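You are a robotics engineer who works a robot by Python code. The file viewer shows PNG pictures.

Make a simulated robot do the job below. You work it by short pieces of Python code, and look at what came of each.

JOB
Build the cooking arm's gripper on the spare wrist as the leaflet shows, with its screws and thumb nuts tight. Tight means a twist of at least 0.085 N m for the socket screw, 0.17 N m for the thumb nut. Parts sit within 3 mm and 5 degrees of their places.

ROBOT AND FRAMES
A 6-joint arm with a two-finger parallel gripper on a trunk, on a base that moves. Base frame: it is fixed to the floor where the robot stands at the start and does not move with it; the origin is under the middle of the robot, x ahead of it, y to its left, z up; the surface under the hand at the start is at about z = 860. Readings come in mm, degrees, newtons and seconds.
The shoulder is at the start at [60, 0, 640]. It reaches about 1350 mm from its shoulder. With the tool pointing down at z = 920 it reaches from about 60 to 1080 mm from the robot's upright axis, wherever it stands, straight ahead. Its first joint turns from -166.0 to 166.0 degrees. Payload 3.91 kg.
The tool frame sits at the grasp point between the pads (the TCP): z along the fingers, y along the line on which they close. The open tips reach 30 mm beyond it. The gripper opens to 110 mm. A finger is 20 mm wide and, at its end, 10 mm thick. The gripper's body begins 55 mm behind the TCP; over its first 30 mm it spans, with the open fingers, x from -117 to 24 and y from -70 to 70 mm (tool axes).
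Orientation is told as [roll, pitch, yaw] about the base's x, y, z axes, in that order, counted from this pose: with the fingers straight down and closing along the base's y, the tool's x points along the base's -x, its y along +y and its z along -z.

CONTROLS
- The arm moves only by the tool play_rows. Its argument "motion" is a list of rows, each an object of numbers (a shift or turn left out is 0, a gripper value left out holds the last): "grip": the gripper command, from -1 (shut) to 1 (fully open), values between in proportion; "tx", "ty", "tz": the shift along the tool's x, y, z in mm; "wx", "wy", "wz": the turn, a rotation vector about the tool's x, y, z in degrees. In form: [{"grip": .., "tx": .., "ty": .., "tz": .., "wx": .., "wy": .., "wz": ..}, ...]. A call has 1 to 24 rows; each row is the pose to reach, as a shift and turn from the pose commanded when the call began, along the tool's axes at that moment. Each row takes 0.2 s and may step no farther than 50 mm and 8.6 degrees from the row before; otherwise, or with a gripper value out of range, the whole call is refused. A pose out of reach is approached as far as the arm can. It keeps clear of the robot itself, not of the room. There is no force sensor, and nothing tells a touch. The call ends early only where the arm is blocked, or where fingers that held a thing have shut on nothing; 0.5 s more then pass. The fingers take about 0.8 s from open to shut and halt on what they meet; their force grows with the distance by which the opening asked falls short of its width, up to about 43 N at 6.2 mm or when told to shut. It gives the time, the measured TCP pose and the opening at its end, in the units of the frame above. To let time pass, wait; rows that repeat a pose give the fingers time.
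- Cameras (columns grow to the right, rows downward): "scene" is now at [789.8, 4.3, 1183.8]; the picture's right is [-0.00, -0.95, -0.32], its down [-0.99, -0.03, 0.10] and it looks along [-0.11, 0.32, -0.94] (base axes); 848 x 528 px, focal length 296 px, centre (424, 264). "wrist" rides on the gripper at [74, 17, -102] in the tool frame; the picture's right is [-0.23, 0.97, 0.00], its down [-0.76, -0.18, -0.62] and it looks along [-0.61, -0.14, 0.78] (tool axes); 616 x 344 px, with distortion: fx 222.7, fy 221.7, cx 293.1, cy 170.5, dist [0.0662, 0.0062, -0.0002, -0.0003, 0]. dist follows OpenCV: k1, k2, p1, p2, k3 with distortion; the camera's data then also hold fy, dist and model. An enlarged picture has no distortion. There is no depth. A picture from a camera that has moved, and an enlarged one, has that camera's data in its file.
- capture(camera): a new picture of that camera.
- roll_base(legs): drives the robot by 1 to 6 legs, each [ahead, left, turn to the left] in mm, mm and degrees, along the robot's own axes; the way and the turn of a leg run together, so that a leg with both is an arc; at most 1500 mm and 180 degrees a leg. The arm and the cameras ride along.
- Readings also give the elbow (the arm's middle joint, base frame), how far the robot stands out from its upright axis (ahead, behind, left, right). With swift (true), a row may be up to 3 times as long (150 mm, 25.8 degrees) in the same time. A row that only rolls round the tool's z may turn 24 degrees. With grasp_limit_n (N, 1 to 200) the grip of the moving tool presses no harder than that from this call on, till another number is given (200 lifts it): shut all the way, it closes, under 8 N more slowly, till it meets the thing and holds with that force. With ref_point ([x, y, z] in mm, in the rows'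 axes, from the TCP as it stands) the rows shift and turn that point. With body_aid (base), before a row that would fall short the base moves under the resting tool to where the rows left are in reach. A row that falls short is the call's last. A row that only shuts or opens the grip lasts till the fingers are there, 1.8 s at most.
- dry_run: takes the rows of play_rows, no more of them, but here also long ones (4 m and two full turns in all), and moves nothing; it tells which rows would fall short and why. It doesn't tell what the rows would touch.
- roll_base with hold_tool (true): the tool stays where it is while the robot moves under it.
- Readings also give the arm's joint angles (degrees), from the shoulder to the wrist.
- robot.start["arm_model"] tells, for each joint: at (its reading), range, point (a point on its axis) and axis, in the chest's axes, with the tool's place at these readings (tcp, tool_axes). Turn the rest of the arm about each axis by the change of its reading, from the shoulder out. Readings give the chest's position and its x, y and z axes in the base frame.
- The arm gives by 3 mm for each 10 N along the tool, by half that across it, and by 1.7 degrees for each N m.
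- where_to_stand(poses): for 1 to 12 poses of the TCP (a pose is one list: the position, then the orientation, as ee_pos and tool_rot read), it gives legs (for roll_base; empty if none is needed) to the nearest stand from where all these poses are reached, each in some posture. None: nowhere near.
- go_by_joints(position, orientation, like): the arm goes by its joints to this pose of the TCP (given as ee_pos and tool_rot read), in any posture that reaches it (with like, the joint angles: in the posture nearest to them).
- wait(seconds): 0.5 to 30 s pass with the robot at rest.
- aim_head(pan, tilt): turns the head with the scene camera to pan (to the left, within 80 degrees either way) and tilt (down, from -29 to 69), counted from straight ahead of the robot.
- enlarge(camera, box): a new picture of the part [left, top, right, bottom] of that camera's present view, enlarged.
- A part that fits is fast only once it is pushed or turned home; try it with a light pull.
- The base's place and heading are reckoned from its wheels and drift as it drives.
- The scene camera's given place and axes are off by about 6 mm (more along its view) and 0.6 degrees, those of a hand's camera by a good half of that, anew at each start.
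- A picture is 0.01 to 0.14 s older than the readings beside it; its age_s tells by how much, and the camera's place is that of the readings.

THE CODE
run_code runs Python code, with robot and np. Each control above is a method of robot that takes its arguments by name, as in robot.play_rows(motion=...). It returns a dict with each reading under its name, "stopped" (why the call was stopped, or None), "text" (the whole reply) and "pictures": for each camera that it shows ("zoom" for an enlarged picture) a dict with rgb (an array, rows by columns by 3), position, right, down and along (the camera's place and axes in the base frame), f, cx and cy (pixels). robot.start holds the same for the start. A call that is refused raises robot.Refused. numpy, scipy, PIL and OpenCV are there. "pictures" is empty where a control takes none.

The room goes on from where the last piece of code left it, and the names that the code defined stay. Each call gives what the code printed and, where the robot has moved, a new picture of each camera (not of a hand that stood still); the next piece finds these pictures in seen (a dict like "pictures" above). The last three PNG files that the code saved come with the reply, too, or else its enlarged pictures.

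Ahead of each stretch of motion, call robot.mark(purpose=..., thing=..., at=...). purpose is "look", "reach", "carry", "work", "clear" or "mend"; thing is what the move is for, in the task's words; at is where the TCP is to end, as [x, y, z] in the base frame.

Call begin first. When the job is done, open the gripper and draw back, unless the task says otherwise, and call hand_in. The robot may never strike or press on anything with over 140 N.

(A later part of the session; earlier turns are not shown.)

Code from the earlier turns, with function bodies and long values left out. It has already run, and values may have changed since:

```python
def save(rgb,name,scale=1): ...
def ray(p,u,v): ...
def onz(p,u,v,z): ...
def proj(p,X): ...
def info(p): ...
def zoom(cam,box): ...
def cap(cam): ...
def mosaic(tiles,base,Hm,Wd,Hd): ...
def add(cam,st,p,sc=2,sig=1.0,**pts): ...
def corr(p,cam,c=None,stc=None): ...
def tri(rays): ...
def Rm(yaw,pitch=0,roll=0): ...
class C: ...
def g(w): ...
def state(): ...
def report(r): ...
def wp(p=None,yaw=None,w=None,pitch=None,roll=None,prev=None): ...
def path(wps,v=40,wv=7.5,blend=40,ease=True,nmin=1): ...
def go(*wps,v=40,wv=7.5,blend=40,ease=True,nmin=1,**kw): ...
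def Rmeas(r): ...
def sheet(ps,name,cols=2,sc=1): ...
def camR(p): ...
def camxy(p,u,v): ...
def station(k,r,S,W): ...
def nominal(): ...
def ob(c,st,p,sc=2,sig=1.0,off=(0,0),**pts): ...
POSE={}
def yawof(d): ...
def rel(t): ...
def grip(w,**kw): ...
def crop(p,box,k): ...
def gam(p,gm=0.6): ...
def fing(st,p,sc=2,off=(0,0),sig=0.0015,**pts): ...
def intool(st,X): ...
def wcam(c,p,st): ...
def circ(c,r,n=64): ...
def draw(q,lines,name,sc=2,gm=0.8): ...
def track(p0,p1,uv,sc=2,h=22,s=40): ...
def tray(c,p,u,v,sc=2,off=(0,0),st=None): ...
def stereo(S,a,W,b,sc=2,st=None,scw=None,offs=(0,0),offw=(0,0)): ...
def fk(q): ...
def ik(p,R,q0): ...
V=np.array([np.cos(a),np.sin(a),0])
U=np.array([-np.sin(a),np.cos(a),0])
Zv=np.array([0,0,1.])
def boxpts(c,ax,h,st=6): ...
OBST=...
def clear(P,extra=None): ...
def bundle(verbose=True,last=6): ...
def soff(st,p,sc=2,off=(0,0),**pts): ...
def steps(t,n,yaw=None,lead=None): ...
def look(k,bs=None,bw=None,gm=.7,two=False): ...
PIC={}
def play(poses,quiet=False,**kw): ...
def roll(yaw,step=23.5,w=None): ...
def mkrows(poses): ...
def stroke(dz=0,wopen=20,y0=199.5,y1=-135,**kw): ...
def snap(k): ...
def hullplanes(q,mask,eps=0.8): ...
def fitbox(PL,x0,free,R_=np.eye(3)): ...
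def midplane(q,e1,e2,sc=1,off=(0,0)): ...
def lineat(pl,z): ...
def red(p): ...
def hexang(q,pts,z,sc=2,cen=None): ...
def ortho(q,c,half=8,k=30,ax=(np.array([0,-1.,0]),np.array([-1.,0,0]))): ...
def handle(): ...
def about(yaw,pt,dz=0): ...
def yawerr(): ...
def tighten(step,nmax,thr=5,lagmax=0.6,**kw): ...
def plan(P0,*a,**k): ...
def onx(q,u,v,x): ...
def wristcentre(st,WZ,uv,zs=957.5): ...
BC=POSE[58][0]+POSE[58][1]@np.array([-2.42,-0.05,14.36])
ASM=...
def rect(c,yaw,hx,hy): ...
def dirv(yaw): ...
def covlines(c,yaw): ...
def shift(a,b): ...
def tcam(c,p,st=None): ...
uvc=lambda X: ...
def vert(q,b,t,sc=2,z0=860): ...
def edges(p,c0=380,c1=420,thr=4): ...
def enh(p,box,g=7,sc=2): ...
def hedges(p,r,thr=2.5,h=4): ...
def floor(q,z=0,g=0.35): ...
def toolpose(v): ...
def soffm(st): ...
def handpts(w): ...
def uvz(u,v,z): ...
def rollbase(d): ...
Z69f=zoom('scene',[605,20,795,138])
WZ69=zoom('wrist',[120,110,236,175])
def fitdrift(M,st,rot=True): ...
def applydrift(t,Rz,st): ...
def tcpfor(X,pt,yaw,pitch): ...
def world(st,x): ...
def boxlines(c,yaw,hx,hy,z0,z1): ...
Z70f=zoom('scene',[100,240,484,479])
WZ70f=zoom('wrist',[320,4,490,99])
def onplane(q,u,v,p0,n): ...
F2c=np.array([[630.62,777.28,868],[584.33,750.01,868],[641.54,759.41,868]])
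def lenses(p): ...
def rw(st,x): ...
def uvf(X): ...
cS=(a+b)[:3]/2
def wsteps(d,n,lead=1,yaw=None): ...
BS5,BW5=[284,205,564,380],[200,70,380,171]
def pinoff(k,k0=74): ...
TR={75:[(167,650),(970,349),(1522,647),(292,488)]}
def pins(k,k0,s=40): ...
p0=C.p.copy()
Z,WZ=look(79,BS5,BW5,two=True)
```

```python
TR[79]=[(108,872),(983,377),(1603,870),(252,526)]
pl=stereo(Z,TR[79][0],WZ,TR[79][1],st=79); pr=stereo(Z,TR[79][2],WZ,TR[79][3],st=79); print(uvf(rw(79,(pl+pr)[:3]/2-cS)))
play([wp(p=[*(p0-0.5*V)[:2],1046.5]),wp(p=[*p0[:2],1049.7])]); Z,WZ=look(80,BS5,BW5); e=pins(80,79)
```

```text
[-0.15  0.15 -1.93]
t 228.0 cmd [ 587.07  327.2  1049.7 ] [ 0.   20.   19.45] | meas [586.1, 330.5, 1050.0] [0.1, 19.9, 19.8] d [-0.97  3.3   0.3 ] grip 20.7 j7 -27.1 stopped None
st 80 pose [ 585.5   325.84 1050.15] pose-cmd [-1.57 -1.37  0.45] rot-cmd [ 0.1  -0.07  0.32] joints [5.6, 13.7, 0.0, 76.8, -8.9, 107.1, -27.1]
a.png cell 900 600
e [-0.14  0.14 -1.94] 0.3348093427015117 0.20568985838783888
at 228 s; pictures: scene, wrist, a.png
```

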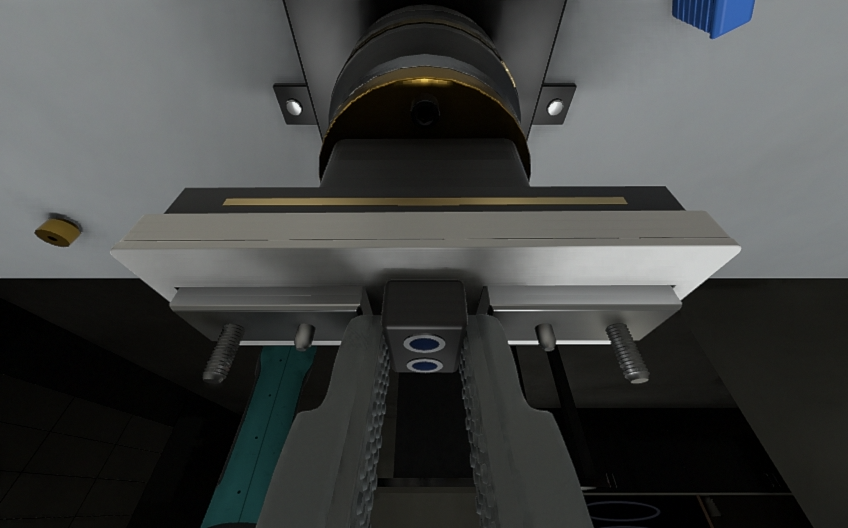

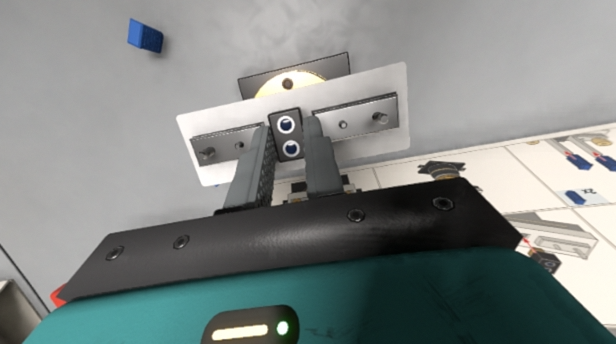

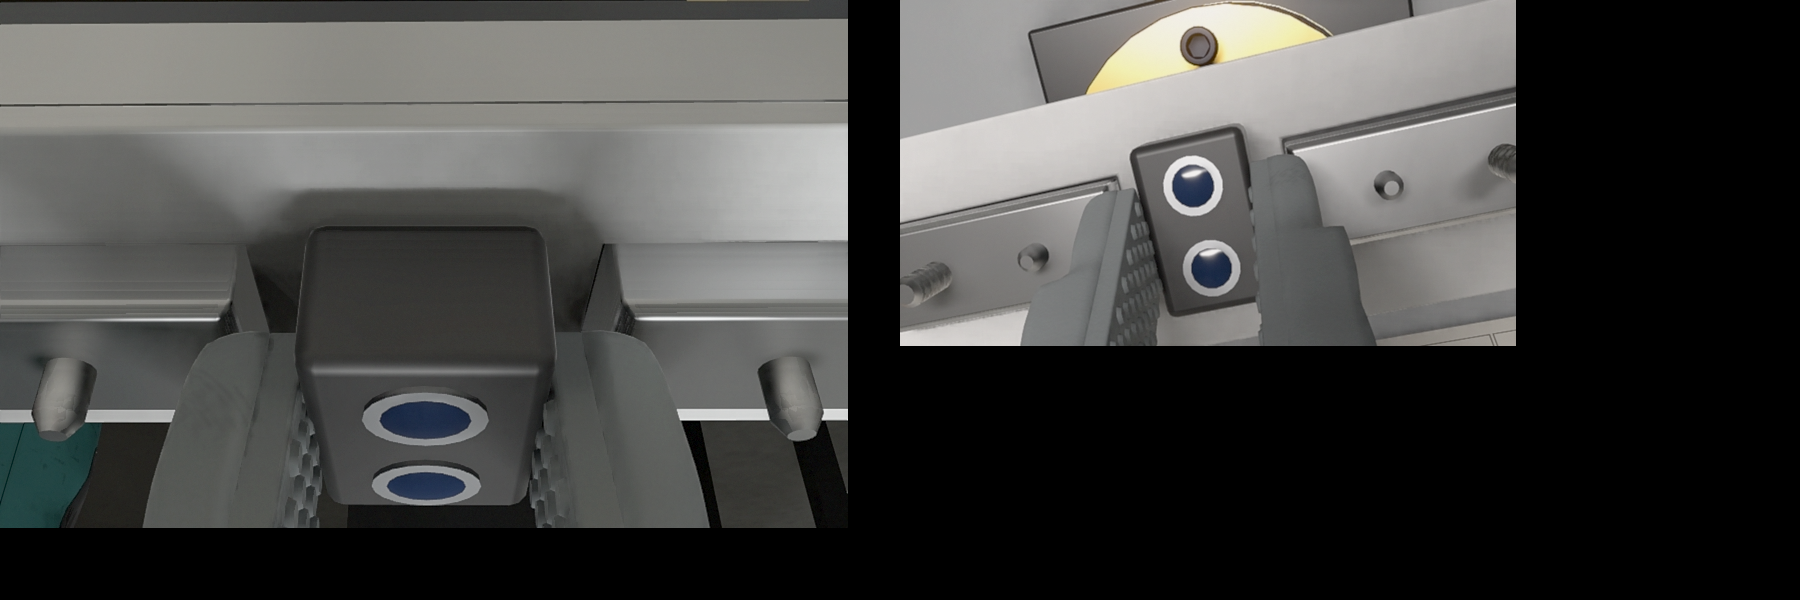

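```python
FY2=30.7; FE2=(F2c[0]+F2c[2])/2; FE2[2]=860.3
def fingerlines(E,yaw,H=75,T=6.4):
    a=dirv(yaw); return boxlines(E-26.9*a,yaw,26.9,10.5,0,7.6)+boxlines(E-T/2*a,yaw,T/2,8.9,7.6,H-2.5)+[rect(E-T/2*a+[0,0,H],yaw,T/2-1.2,7.6),circ(E-18.3*a+[0,0,7.6],3.2),circ(E-40.3*a+[0,0,7.6],3.6)]
q=wcam('w',WZ70f,70); print(tri([(FE2-3.2*dirv(FY2),Zv),ray(q,325,228)]))
Ls=fingerlines(FE2,FY2)
sheet([draw(q,Ls,None,1),draw(wcam('s',Z70f,70),Ls,None,1),draw(wcam('s',Z69f,69),Ls,None,1),draw(wcam('w',WZ69,69),Ls,None,1)],'a.png')
f2obs=OBST.pop('f2')
st0=state()
for pit in (25,30,35):
    G=tcpfor(FE2-3.2*dirv(FY2)+[0,0,63],[0,0,18],FY2+90,pit); C.p,C.e,C.w=G+[0,0,30]+20*U,np.array([FY2+90,pit,0]),24
    print(pit,uvc(G)); clear([wp(p=G)])
C.p,C.e,C.w=st0[:3],st0[3:6],st0[6]
```

```text
(array([633.35, 766.51, 935.76]), [0.1985202153195077, 0.1985202153194972])
a.png cell 900 600
25 [518.8 851.5 939.6]
rows 1 clearance {'leaflet': (5, 0), 'wall': (113, 0), 'hub': (78, 0)}
30 [520.2 851.2 938.9]
rows 1 clearance {'leaflet': (18, 0), 'wall': (114, 0), 'hub': (72, 0)}
35 [521.5 850.9 938. ]
rows 1 clearance {'leaflet': (30, 0), 'wall': (115, 0), 'hub': (66, 0)}
at 228 s; pictures: a.png
```

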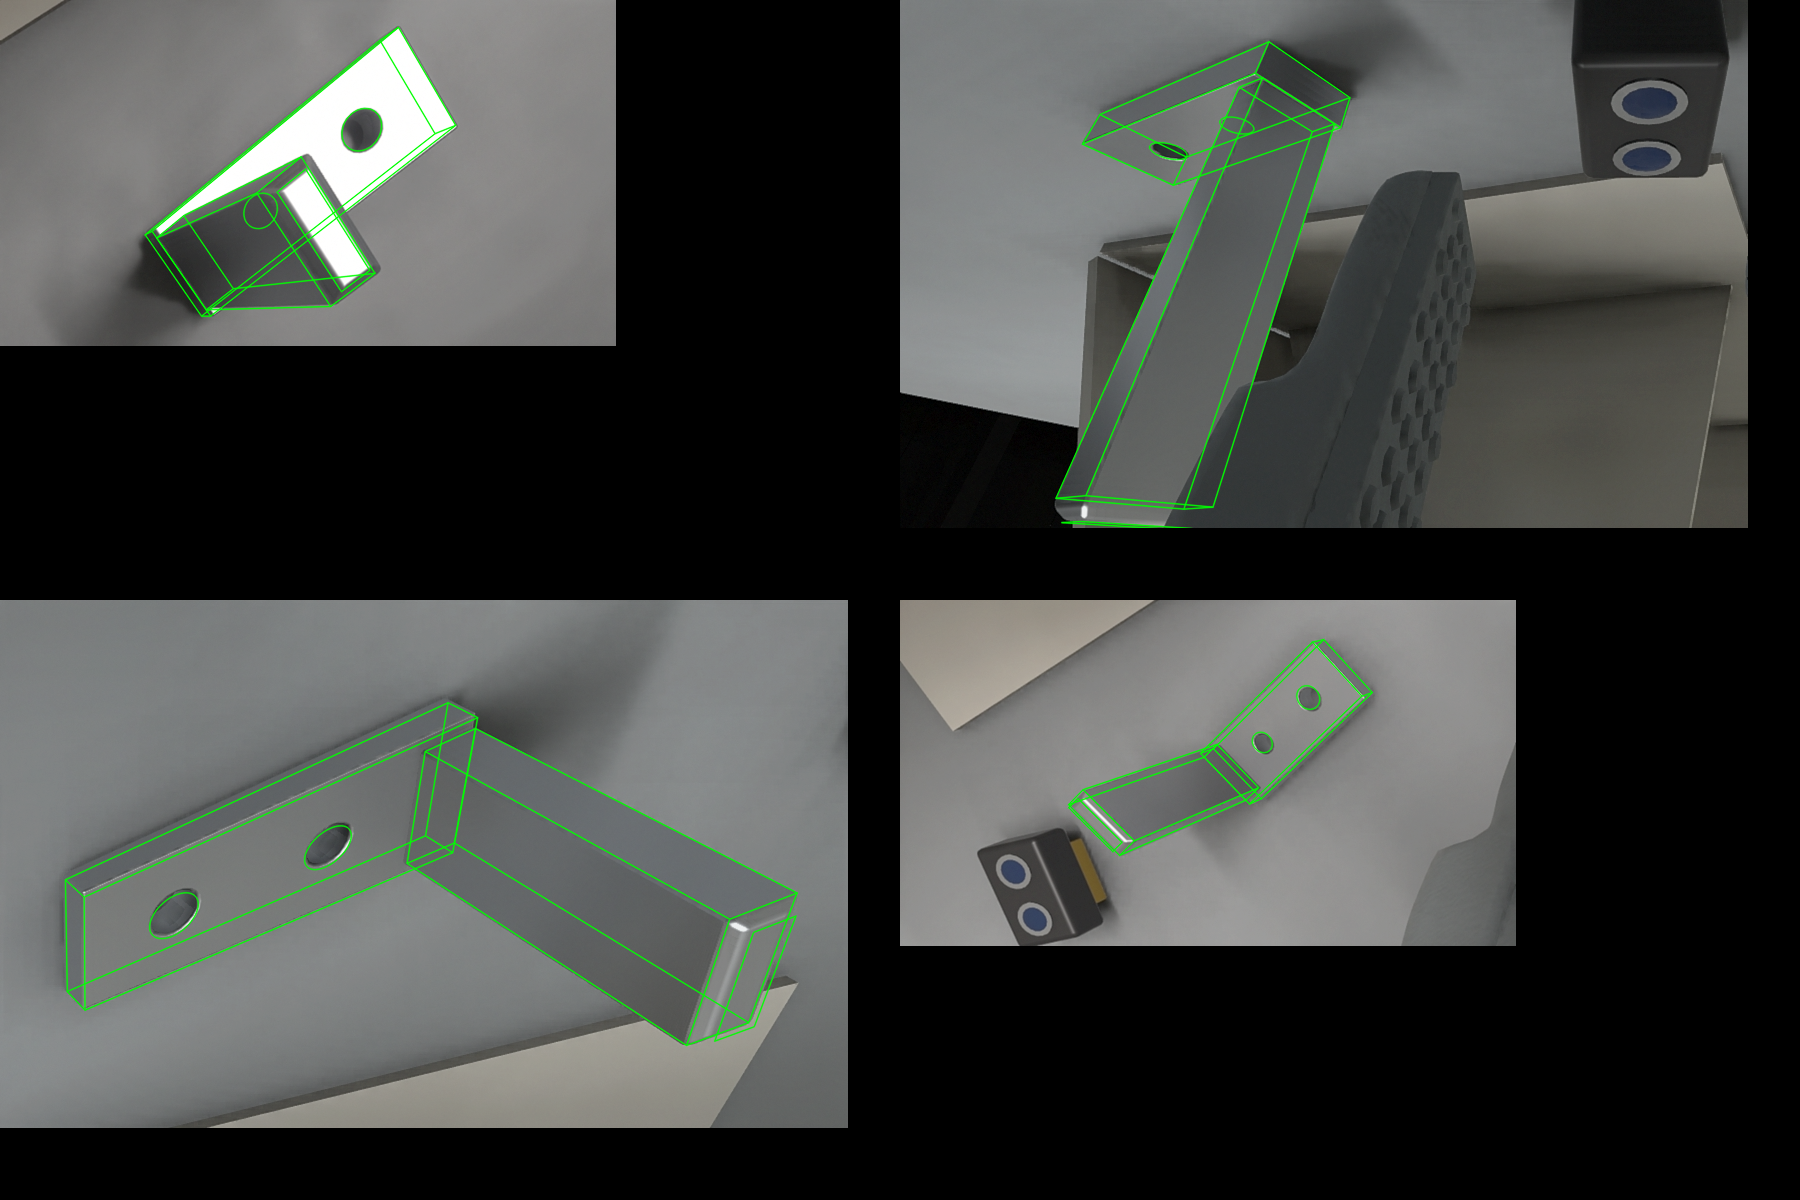

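```python
OBST['f2']=boxpts(FE2-3.2*dirv(FY2)+[0,0,38],[dirv(FY2),dirv(FY2+90),Zv],[3.2,9,37.5],3)
OBST['asm']=np.vstack([ASM,boxpts(BC+[0,0,10],[U,V,Zv],[11,17,8],4)])
G2c=FE2-3.2*dirv(FY2)+[0,0,63]; G2=tcpfor(G2c,[0,0,18],FY2+90,32); zt=Rm(FY2+90,32)[:,2]; bias=np.array([-2,-1,2.5])
P=plan([wp(p=C.p+[0,0,-1.4],w=0),wp(p=C.p+[0,0,-1.4],w=28)],[dict(p=C.p+[0,0,25]),dict(p=uvz(130,635,1090),yaw=22),dict(p=uvz(350,615,1080),yaw=62,pitch=26),dict(p=uvz(590,715,1040),yaw=104,pitch=32),dict(p=G2-75*zt-bias,yaw=FY2+90,w=26),dict(p=G2-38*zt-bias)],blend=70,v=46,wv=8.2)
clear(P[3:]); print(np.array([np.append(uvc(q[:3]),q[3:5]) for q in P]).round(0)); print(robot.dry_run(motion=mkrows(P[-24:]))['text'])
```

```text
rows 16 clearance {'leaflet': (48, 15), 'wall': (116, 15), 'asm': (4, 0), 'hub': (72, 15), 'f2': (12, 15)}
[[ 112.  663. 1048.   19.   20.]
 [ 112.  663. 1048.   19.   20.]
 [ 113.  662. 1066.   19.   20.]
 [ 131.  642. 1086.   22.   20.]
 [ 175.  631. 1088.   30.   21.]
 [ 219.  627. 1086.   38.   22.]
 [ 264.  623. 1084.   46.   24.]
 [ 308.  620. 1082.   54.   25.]
 [ 352.  624. 1078.   62.   26.]
 [ 396.  635. 1072.   70.   27.]
 [ 438.  652. 1065.   77.   28.]
 [ 479.  669. 1058.   85.   29.]
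 [ 520.  686. 1052.   92.   30.]
 [ 558.  709. 1043.  100.   31.]
 [ 577.  747. 1030.  107.   32.]
 [ 573.  790. 1017.  114.   32.]
 [ 561.  830. 1000.  119.   32.]
 [ 549.  848.  981.  121.   32.]
 [ 541.  849.  968.  121.   32.]]
every row is in reach
at 228 s; pictures: scene, wrist
```

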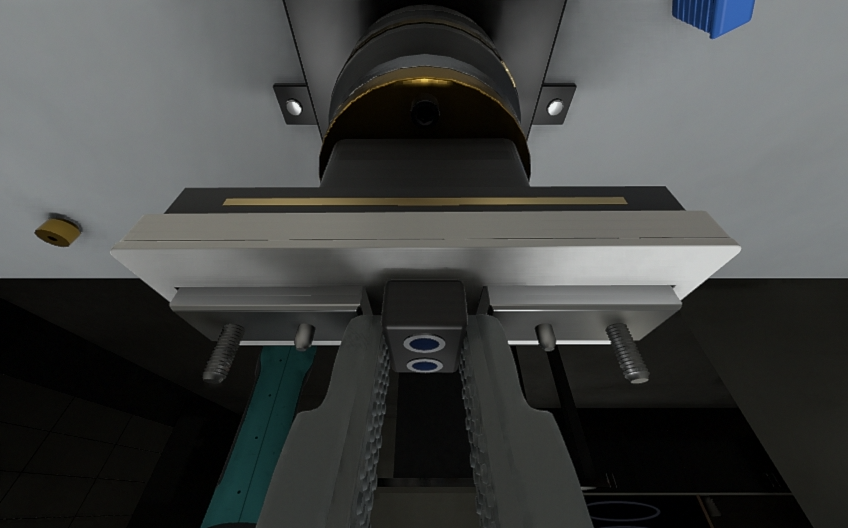

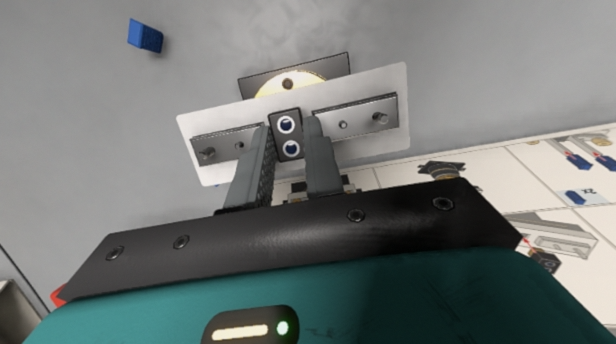

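```python
robot.mark(purpose='clear',thing='camera (two-lens sensor)',at=[586,326,1068])
play(P[:2],quiet=True)
robot.mark(purpose='reach',thing='finger',at=[round(float(x),1) for x in G2])
play(np.vstack([wp(p=C.p+[0,0,7]),P[2]+[0,0,3,0,0,0,0],P[3:]]))
Z,WZ=look(81,[234,110,594,334],[220,30,400,131],two=True); print(intool(81,G2c))
_=draw(wcam('s',Z,81),Ls,'a.png'); _=draw(wcam('w',WZ,81),Ls,'b.png')
```

```text
t 233.7 cmd [620.18 793.23 968.29] [  0.   32.  120.7] | meas [617.7, 795.5, 970.7] [-0.3, 32.0, 120.5] d [-2.48  2.27  2.41] grip 27.7 j7 -81.2 stopped None
st 81 pose [616.57 791.06 970.97] pose-cmd [-3.6  -2.17  2.68] rot-cmd [ 0.14 -0.15 -0.09] joints [-35.9, 19.0, 0.0, 79.6, -32.0, 84.9, -81.2]
[-0.22 -1.86 56.06]
at 234 s; pictures: scene, wrist, a.png, b.png
```

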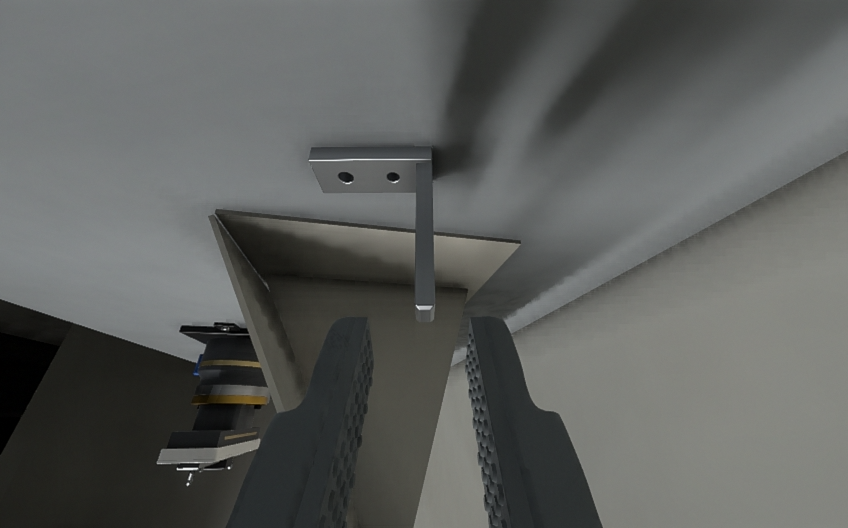

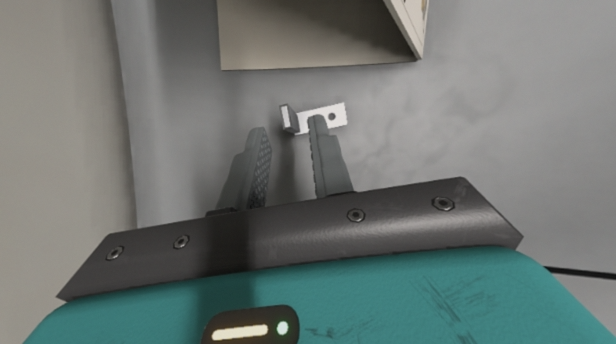

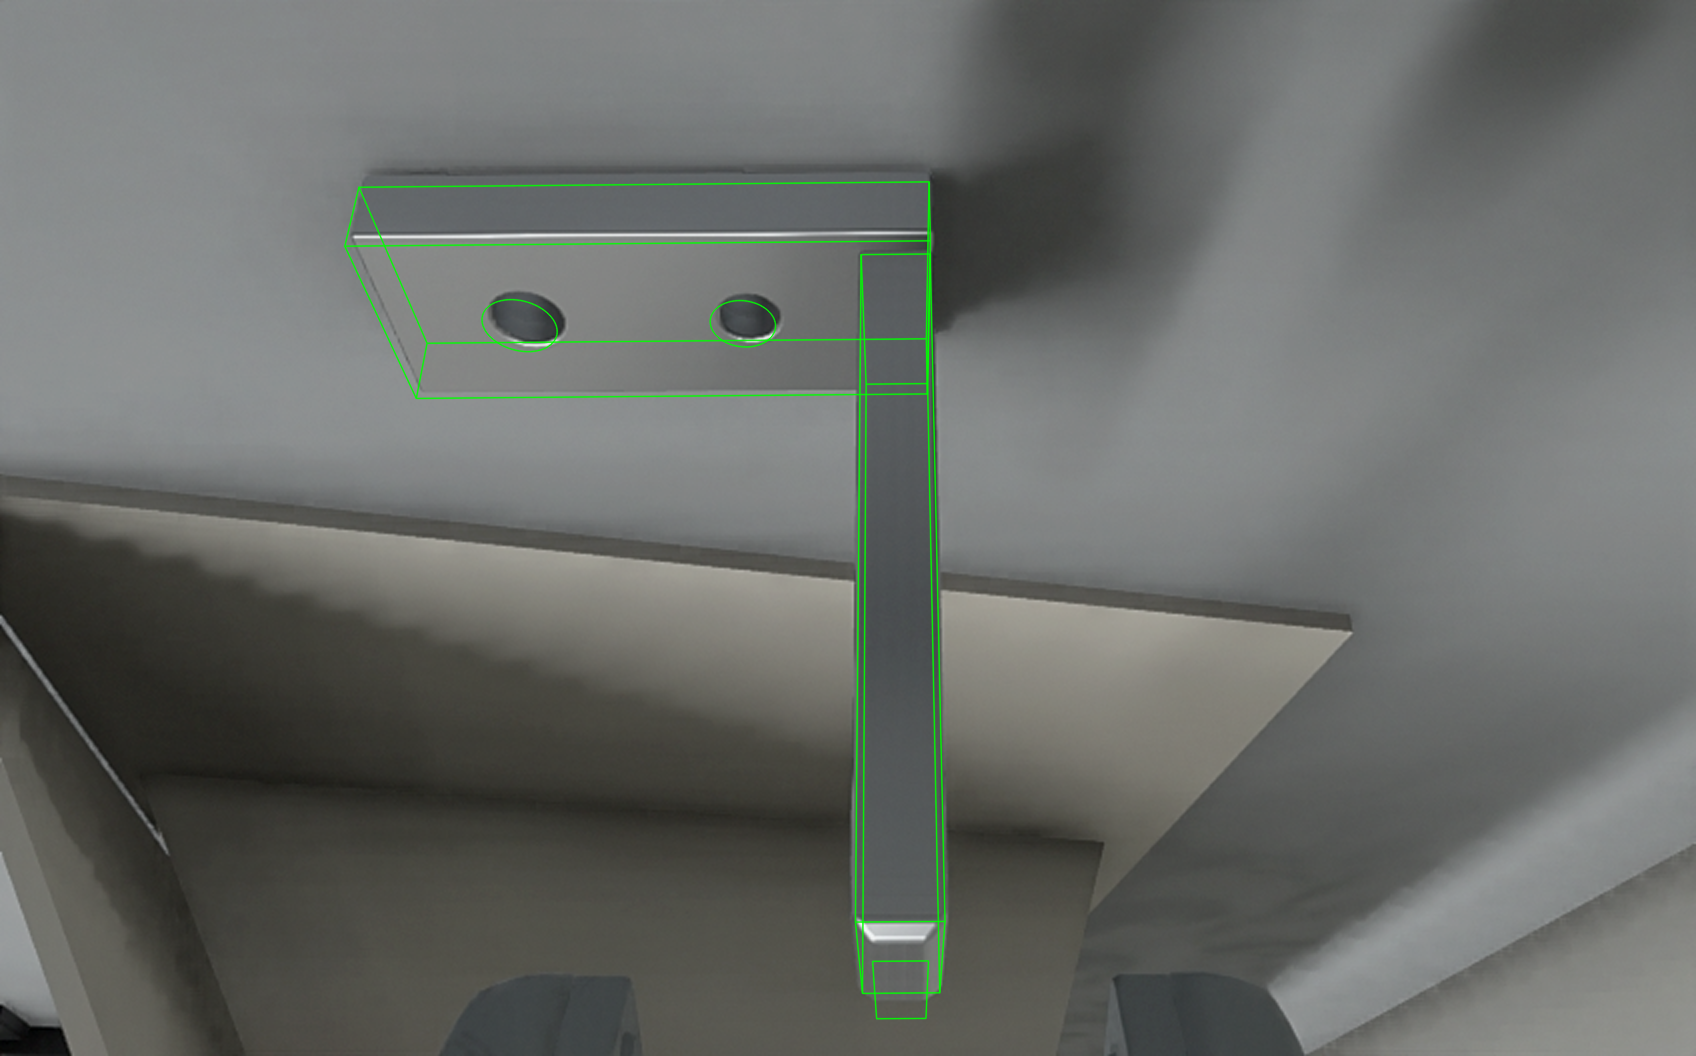

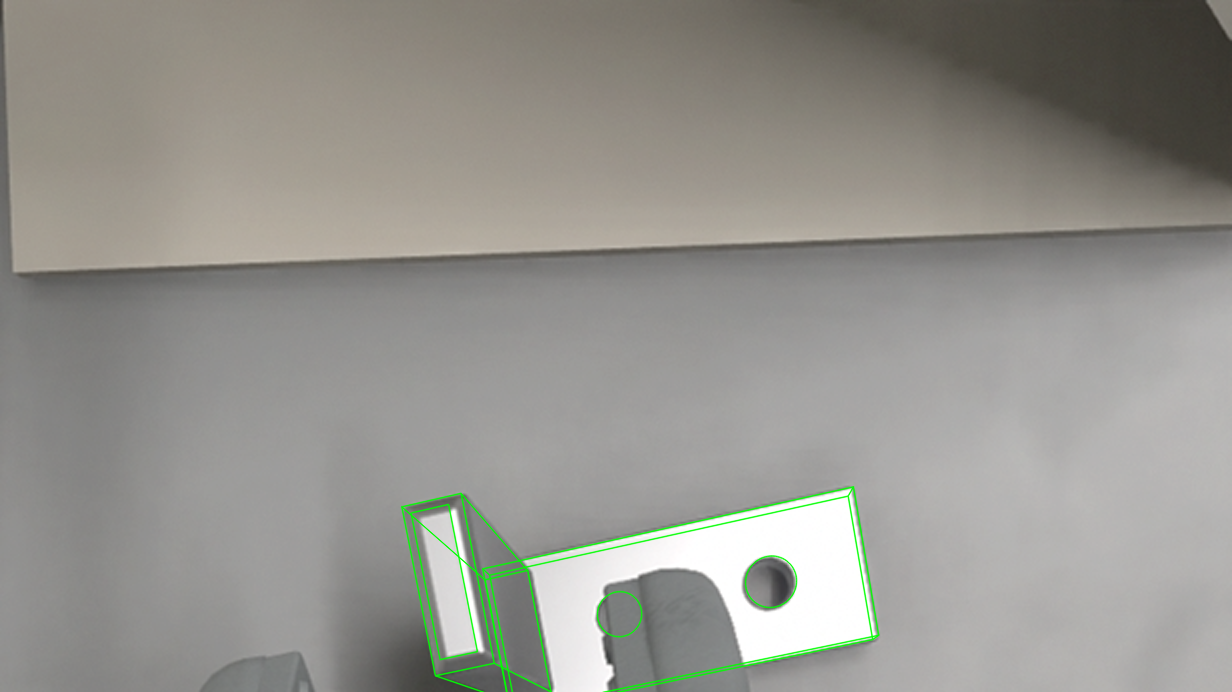

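```python
play(steps([0,-1.3,38.8],5,lead=2))
snap(82); e=intool(82,G2c); print(e)
if abs(e[1])<1.0: grip(0,grasp_limit_n=200)
BF,BFW=[274,140,514,290],[255,80,385,153]
Z,WZ=look(83,BF,BFW,two=True)
```

```text
t 235.2 cmd [631.79 776.21 935.39] [  0.   32.  120.7] | meas [630.3, 780.9, 938.7] [-0.3, 32.0, 120.5] d [-1.49  4.69  3.31] grip 27.7 j7 -80.6 stopped None
st 82 pose [629.67 775.49 938.53] pose-cmd [-2.12 -0.72  3.15] rot-cmd [ 0.11 -0.1  -0.06] joints [-34.4, 19.5, 0.0, 82.3, -32.4, 81.4, -80.6]
[-0.07  1.37 17.9 ]
st 83 pose [629.67 775.5  938.53] pose-cmd [-2.12 -0.72  3.15] rot-cmd [ 0.11 -0.1  -0.06] joints [-34.4, 19.5, 0.0, 82.3, -32.4, 81.4, -80.6]
at 235 s; pictures: scene, wrist, a.png, b.png
```

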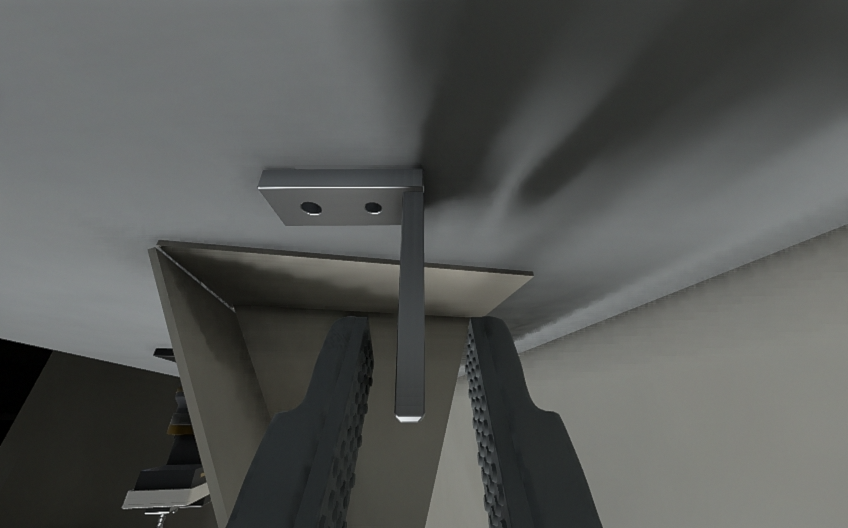

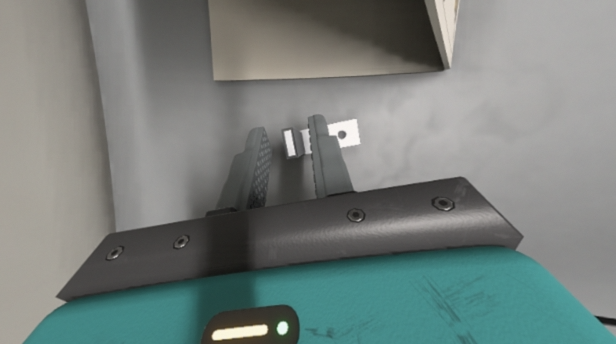

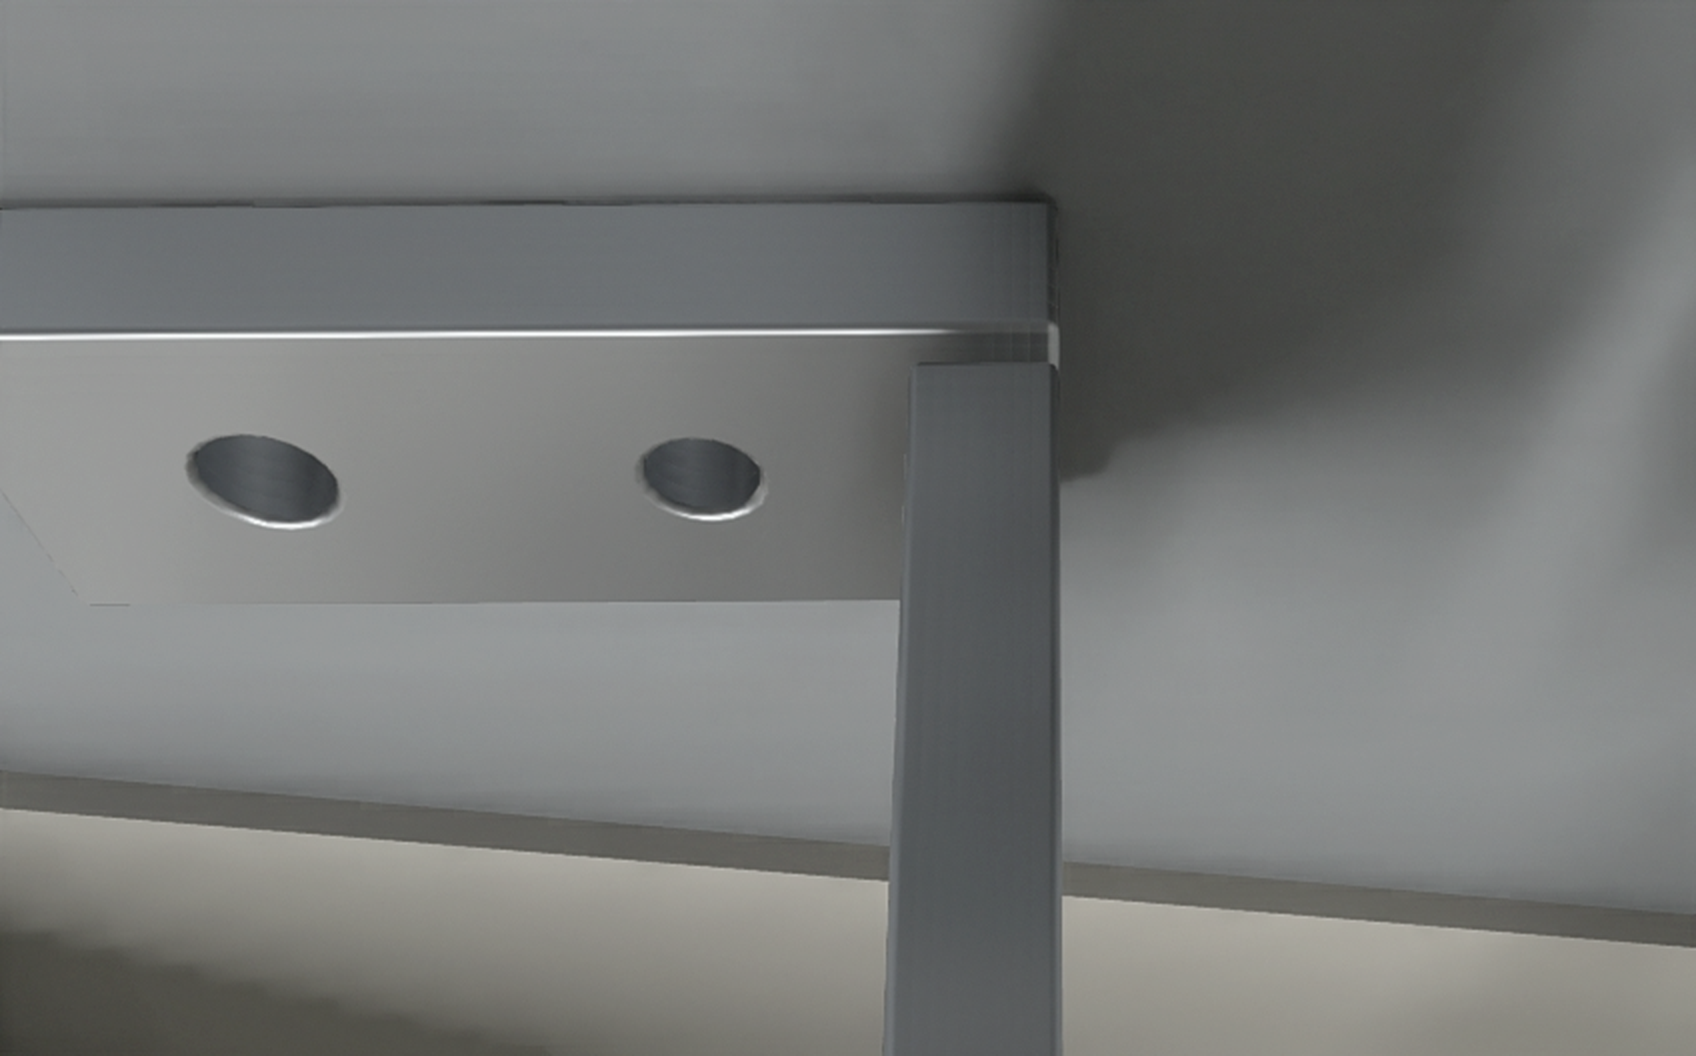

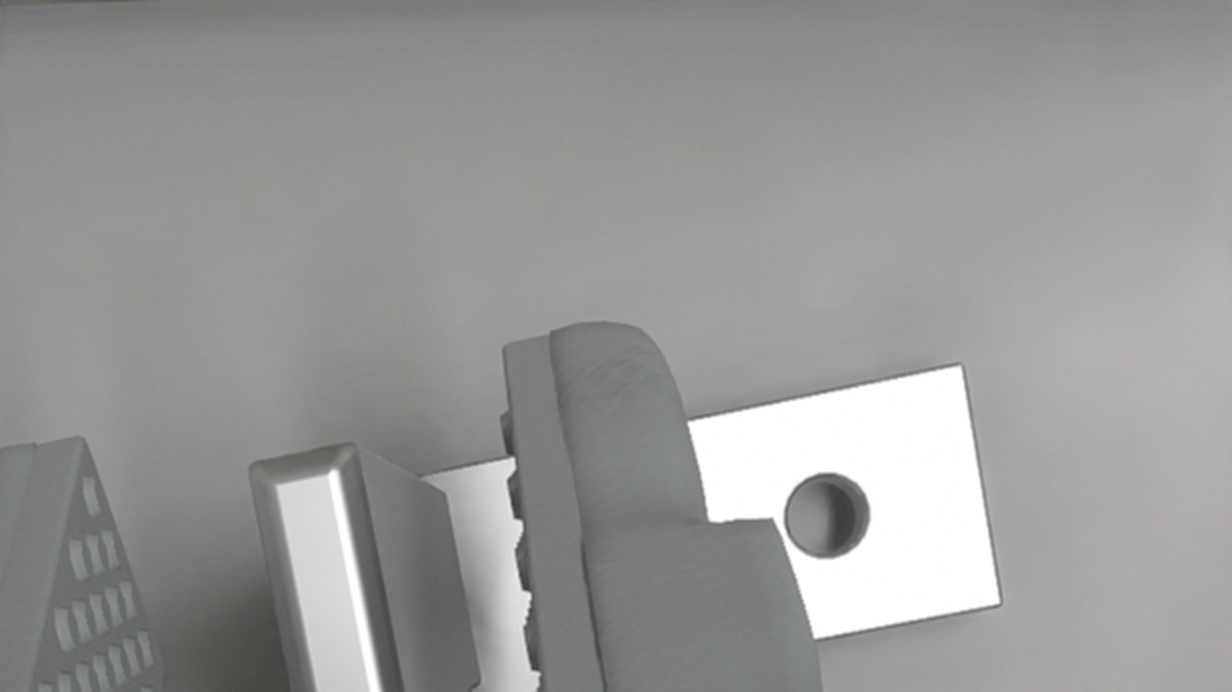

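```python
t=[0,1.1,0]
play([wp(p=rel(t),w=16),wp(p=rel(t),w=0)],grasp_limit_n=200)
BF,BFW=[244,135,504,297],[255,95,385,168]
Z,WZ=look(84,BF,BFW,two=True)
```

```text
t 235.9 cmd [630.85 775.65 935.39] [  0.   32.  120.7] | meas [630.8, 779.5, 938.8] [-0.2, 32.0, 120.6] d [-0.05  3.85  3.41] grip 6.2 j7 -80.7 stopped None
st 84 pose [629.63 774.67 938.6 ] pose-cmd [-1.22 -0.98  3.21] rot-cmd [ 0.07 -0.04 -0.05] joints [-34.4, 19.5, 0.0, 82.3, -32.4, 81.5, -80.7]
at 236 s; pictures: scene, wrist, a.png, b.png
```

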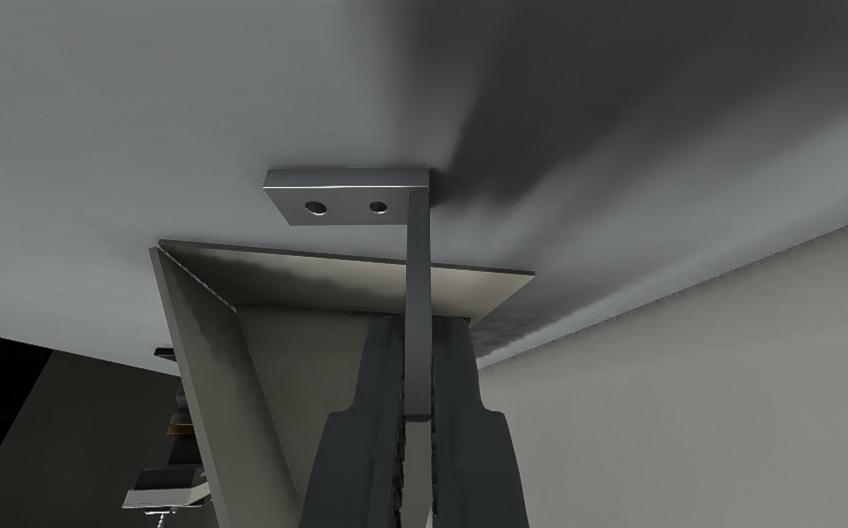

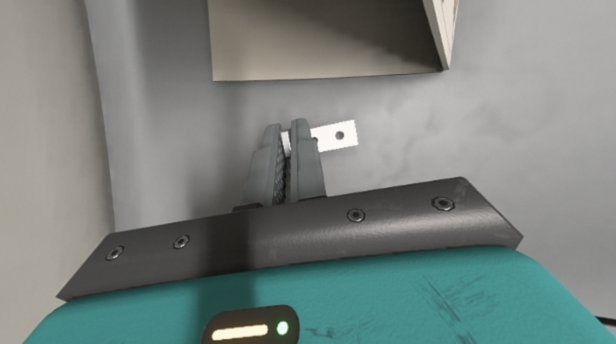

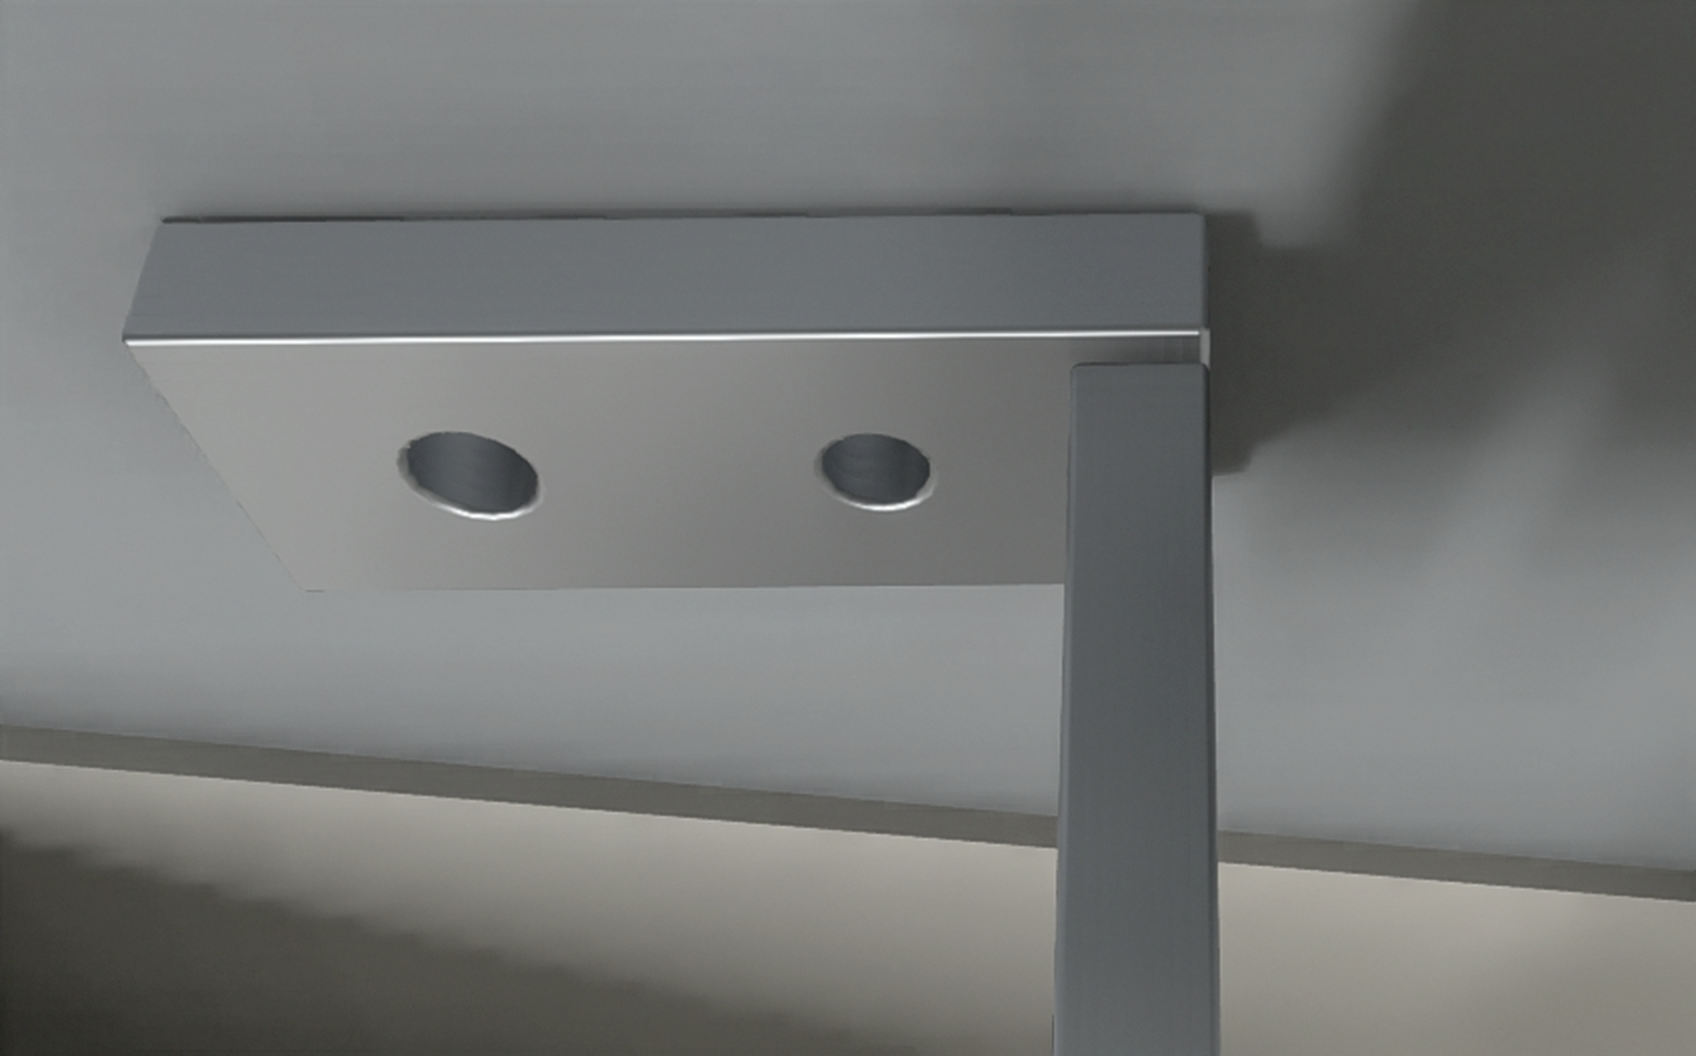

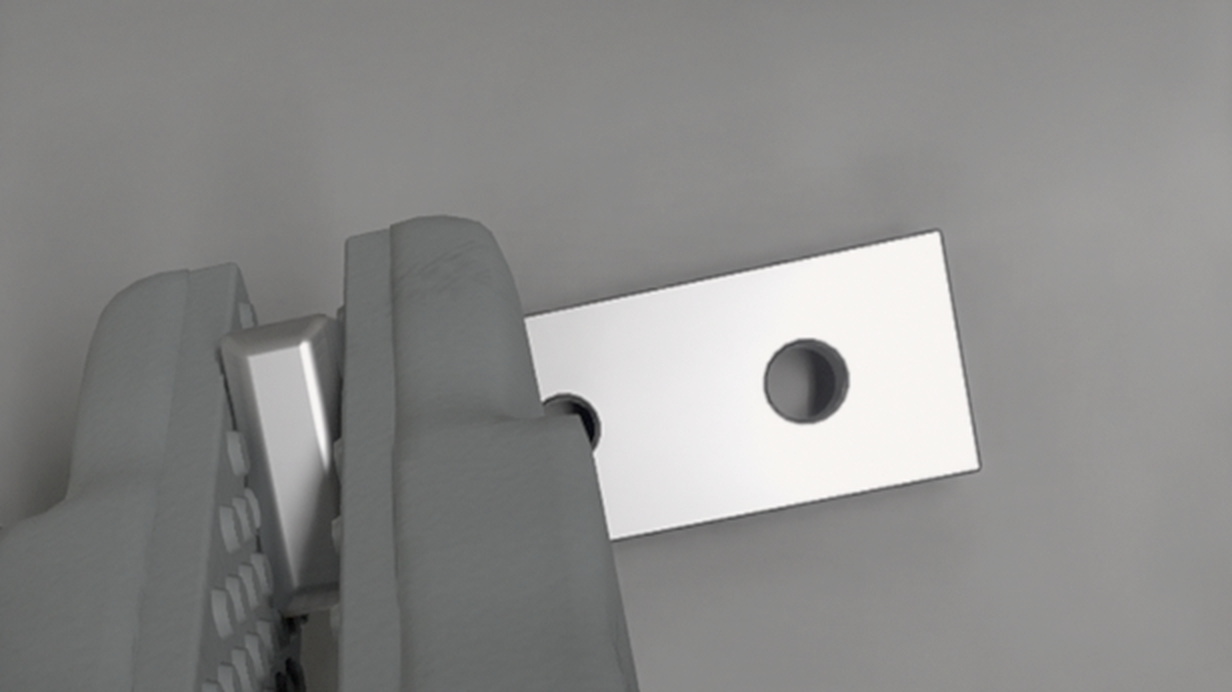

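```python
hB=stereo(Z,(471,477),WZ,(807,381),st=84); hS=stereo(Z,(875,472),WZ,(563,431),st=84); print(hB,hS,world(84,hB),world(84,hS))
OBST.pop('f2')
STUDR=BC-57.8*U+[0,0,26]; STUDL=BC+57.8*U+[0,0,26]
hov=tcpfor(STUDR+[0,0,12],hB[:3],199.5,32); print(uvc(hov))
DB=490
fpts=np.vstack([boxpts(FE2-26.9*dirv(FY2)+[0,0,3.8],[dirv(FY2),dirv(FY2+90),Zv],[27,10.5,3.8],4)]); fpts=(fpts-POSE[84][0])@POSE[84][1]
P=path([dict(p=C.p+[0,0,25]+10*U),dict(p=uvz(565,815,1020),yaw=130),dict(p=hov+DB*U-15*V+[0,0,22],yaw=195)],blend=40,v=46,wv=8.2)
clear(P,fpts); print(np.array([np.append(uvc(q[:3]),q[3:5]) for q in P]).round(0)); print(robot.dry_run(motion=mkrows(np.vstack([P,wp(p=hov+DB*U-[0,0,22],yaw=202,prev=P[-1])])))['text'])
```

```text
[-29.48  36.64  64.59   0.42] [-29.65  14.56  64.51   0.11] [602.86 748.13 868.16] [621.75 759.54 868.16]
[  90.7  643.1 1116.9]
rows 12 clearance {'leaflet': (24, 0), 'wall': (112, 0), 'hub': (70, 0)}
[[ 527.  853.  952.  121.   32.]
 [ 543.  840.  982.  124.   32.]
 [ 560.  815. 1014.  131.   32.]
 [ 567.  790. 1036.  139.   32.]
 [ 569.  767. 1051.  147.   32.]
 [ 571.  744. 1065.  155.   32.]
 [ 573.  721. 1080.  163.   32.]
 [ 575.  698. 1095.  171.   32.]
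 [ 577.  674. 1110.  179.   32.]
 [ 579.  651. 1124.  187.   32.]
 [ 580.  636. 1134.  192.   32.]
 [ 581.  628. 1139.  195.   32.]]
every row is in reach
at 236 s; pictures: scene, wrist
```

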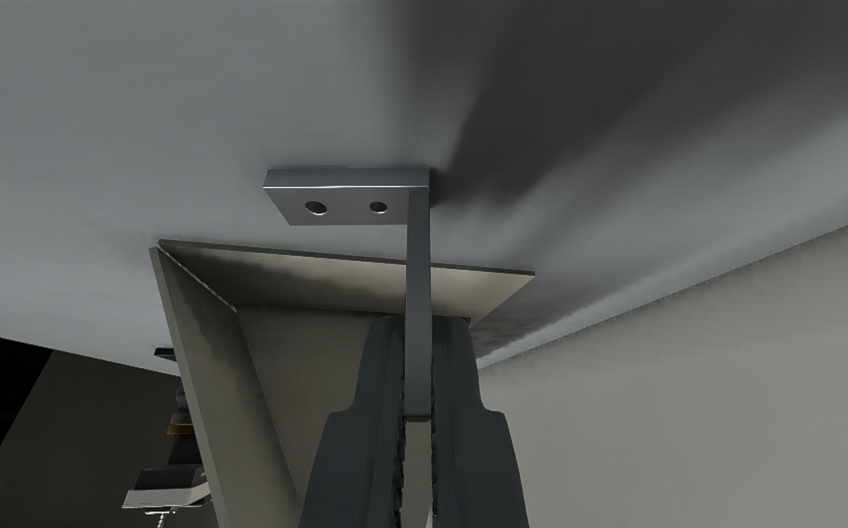

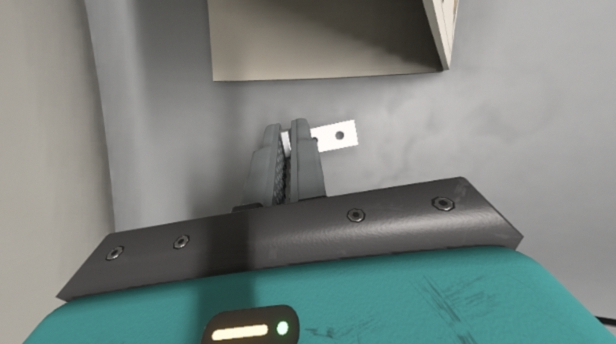

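```python
robot.mark(purpose='carry',thing='finger',at=[round(float(x),1) for x in hov-[0,0,21]])
P[:,3]=120.7+(P[:,3]-120.7)
play(P)
r=rollbase(-DB*U)
Z,WZ=look(85,[214,70,574,294],[220,70,420,182],two=True)
```

```text
t 238.9 cmd [ 398.23  757.06 1138.88] [  0.  32. 195.] | meas [398.3, 761.6, 1141.2] [-0.1, 32.1, -164.9] d [0.07 4.54 2.32] grip 6.2 j7 -153.5 stopped None
[-141.8  431.4   -0.3] [ 26.1 -37.7   0.1]
t 241.9 cmd [ 563.81  291.73 1138.88] [  0.   32.  195.4] | meas [559.7, 298.2, 1141.4] [0.0, 32.1, -164.2] d [-4.11  6.47  2.52] grip 6.2 j7 -153.5 stopped None
st 85 pose [ 558.97  293.17 1141.28] pose-cmd [-4.83  1.44  2.39] rot-cmd [ 0.03 -0.11  0.39] joints [-39.4, -10.8, 0.0, 96.7, -13.8, 64.8, -153.5]
at 242 s; pictures: scene, wrist, a.png, b.png
```

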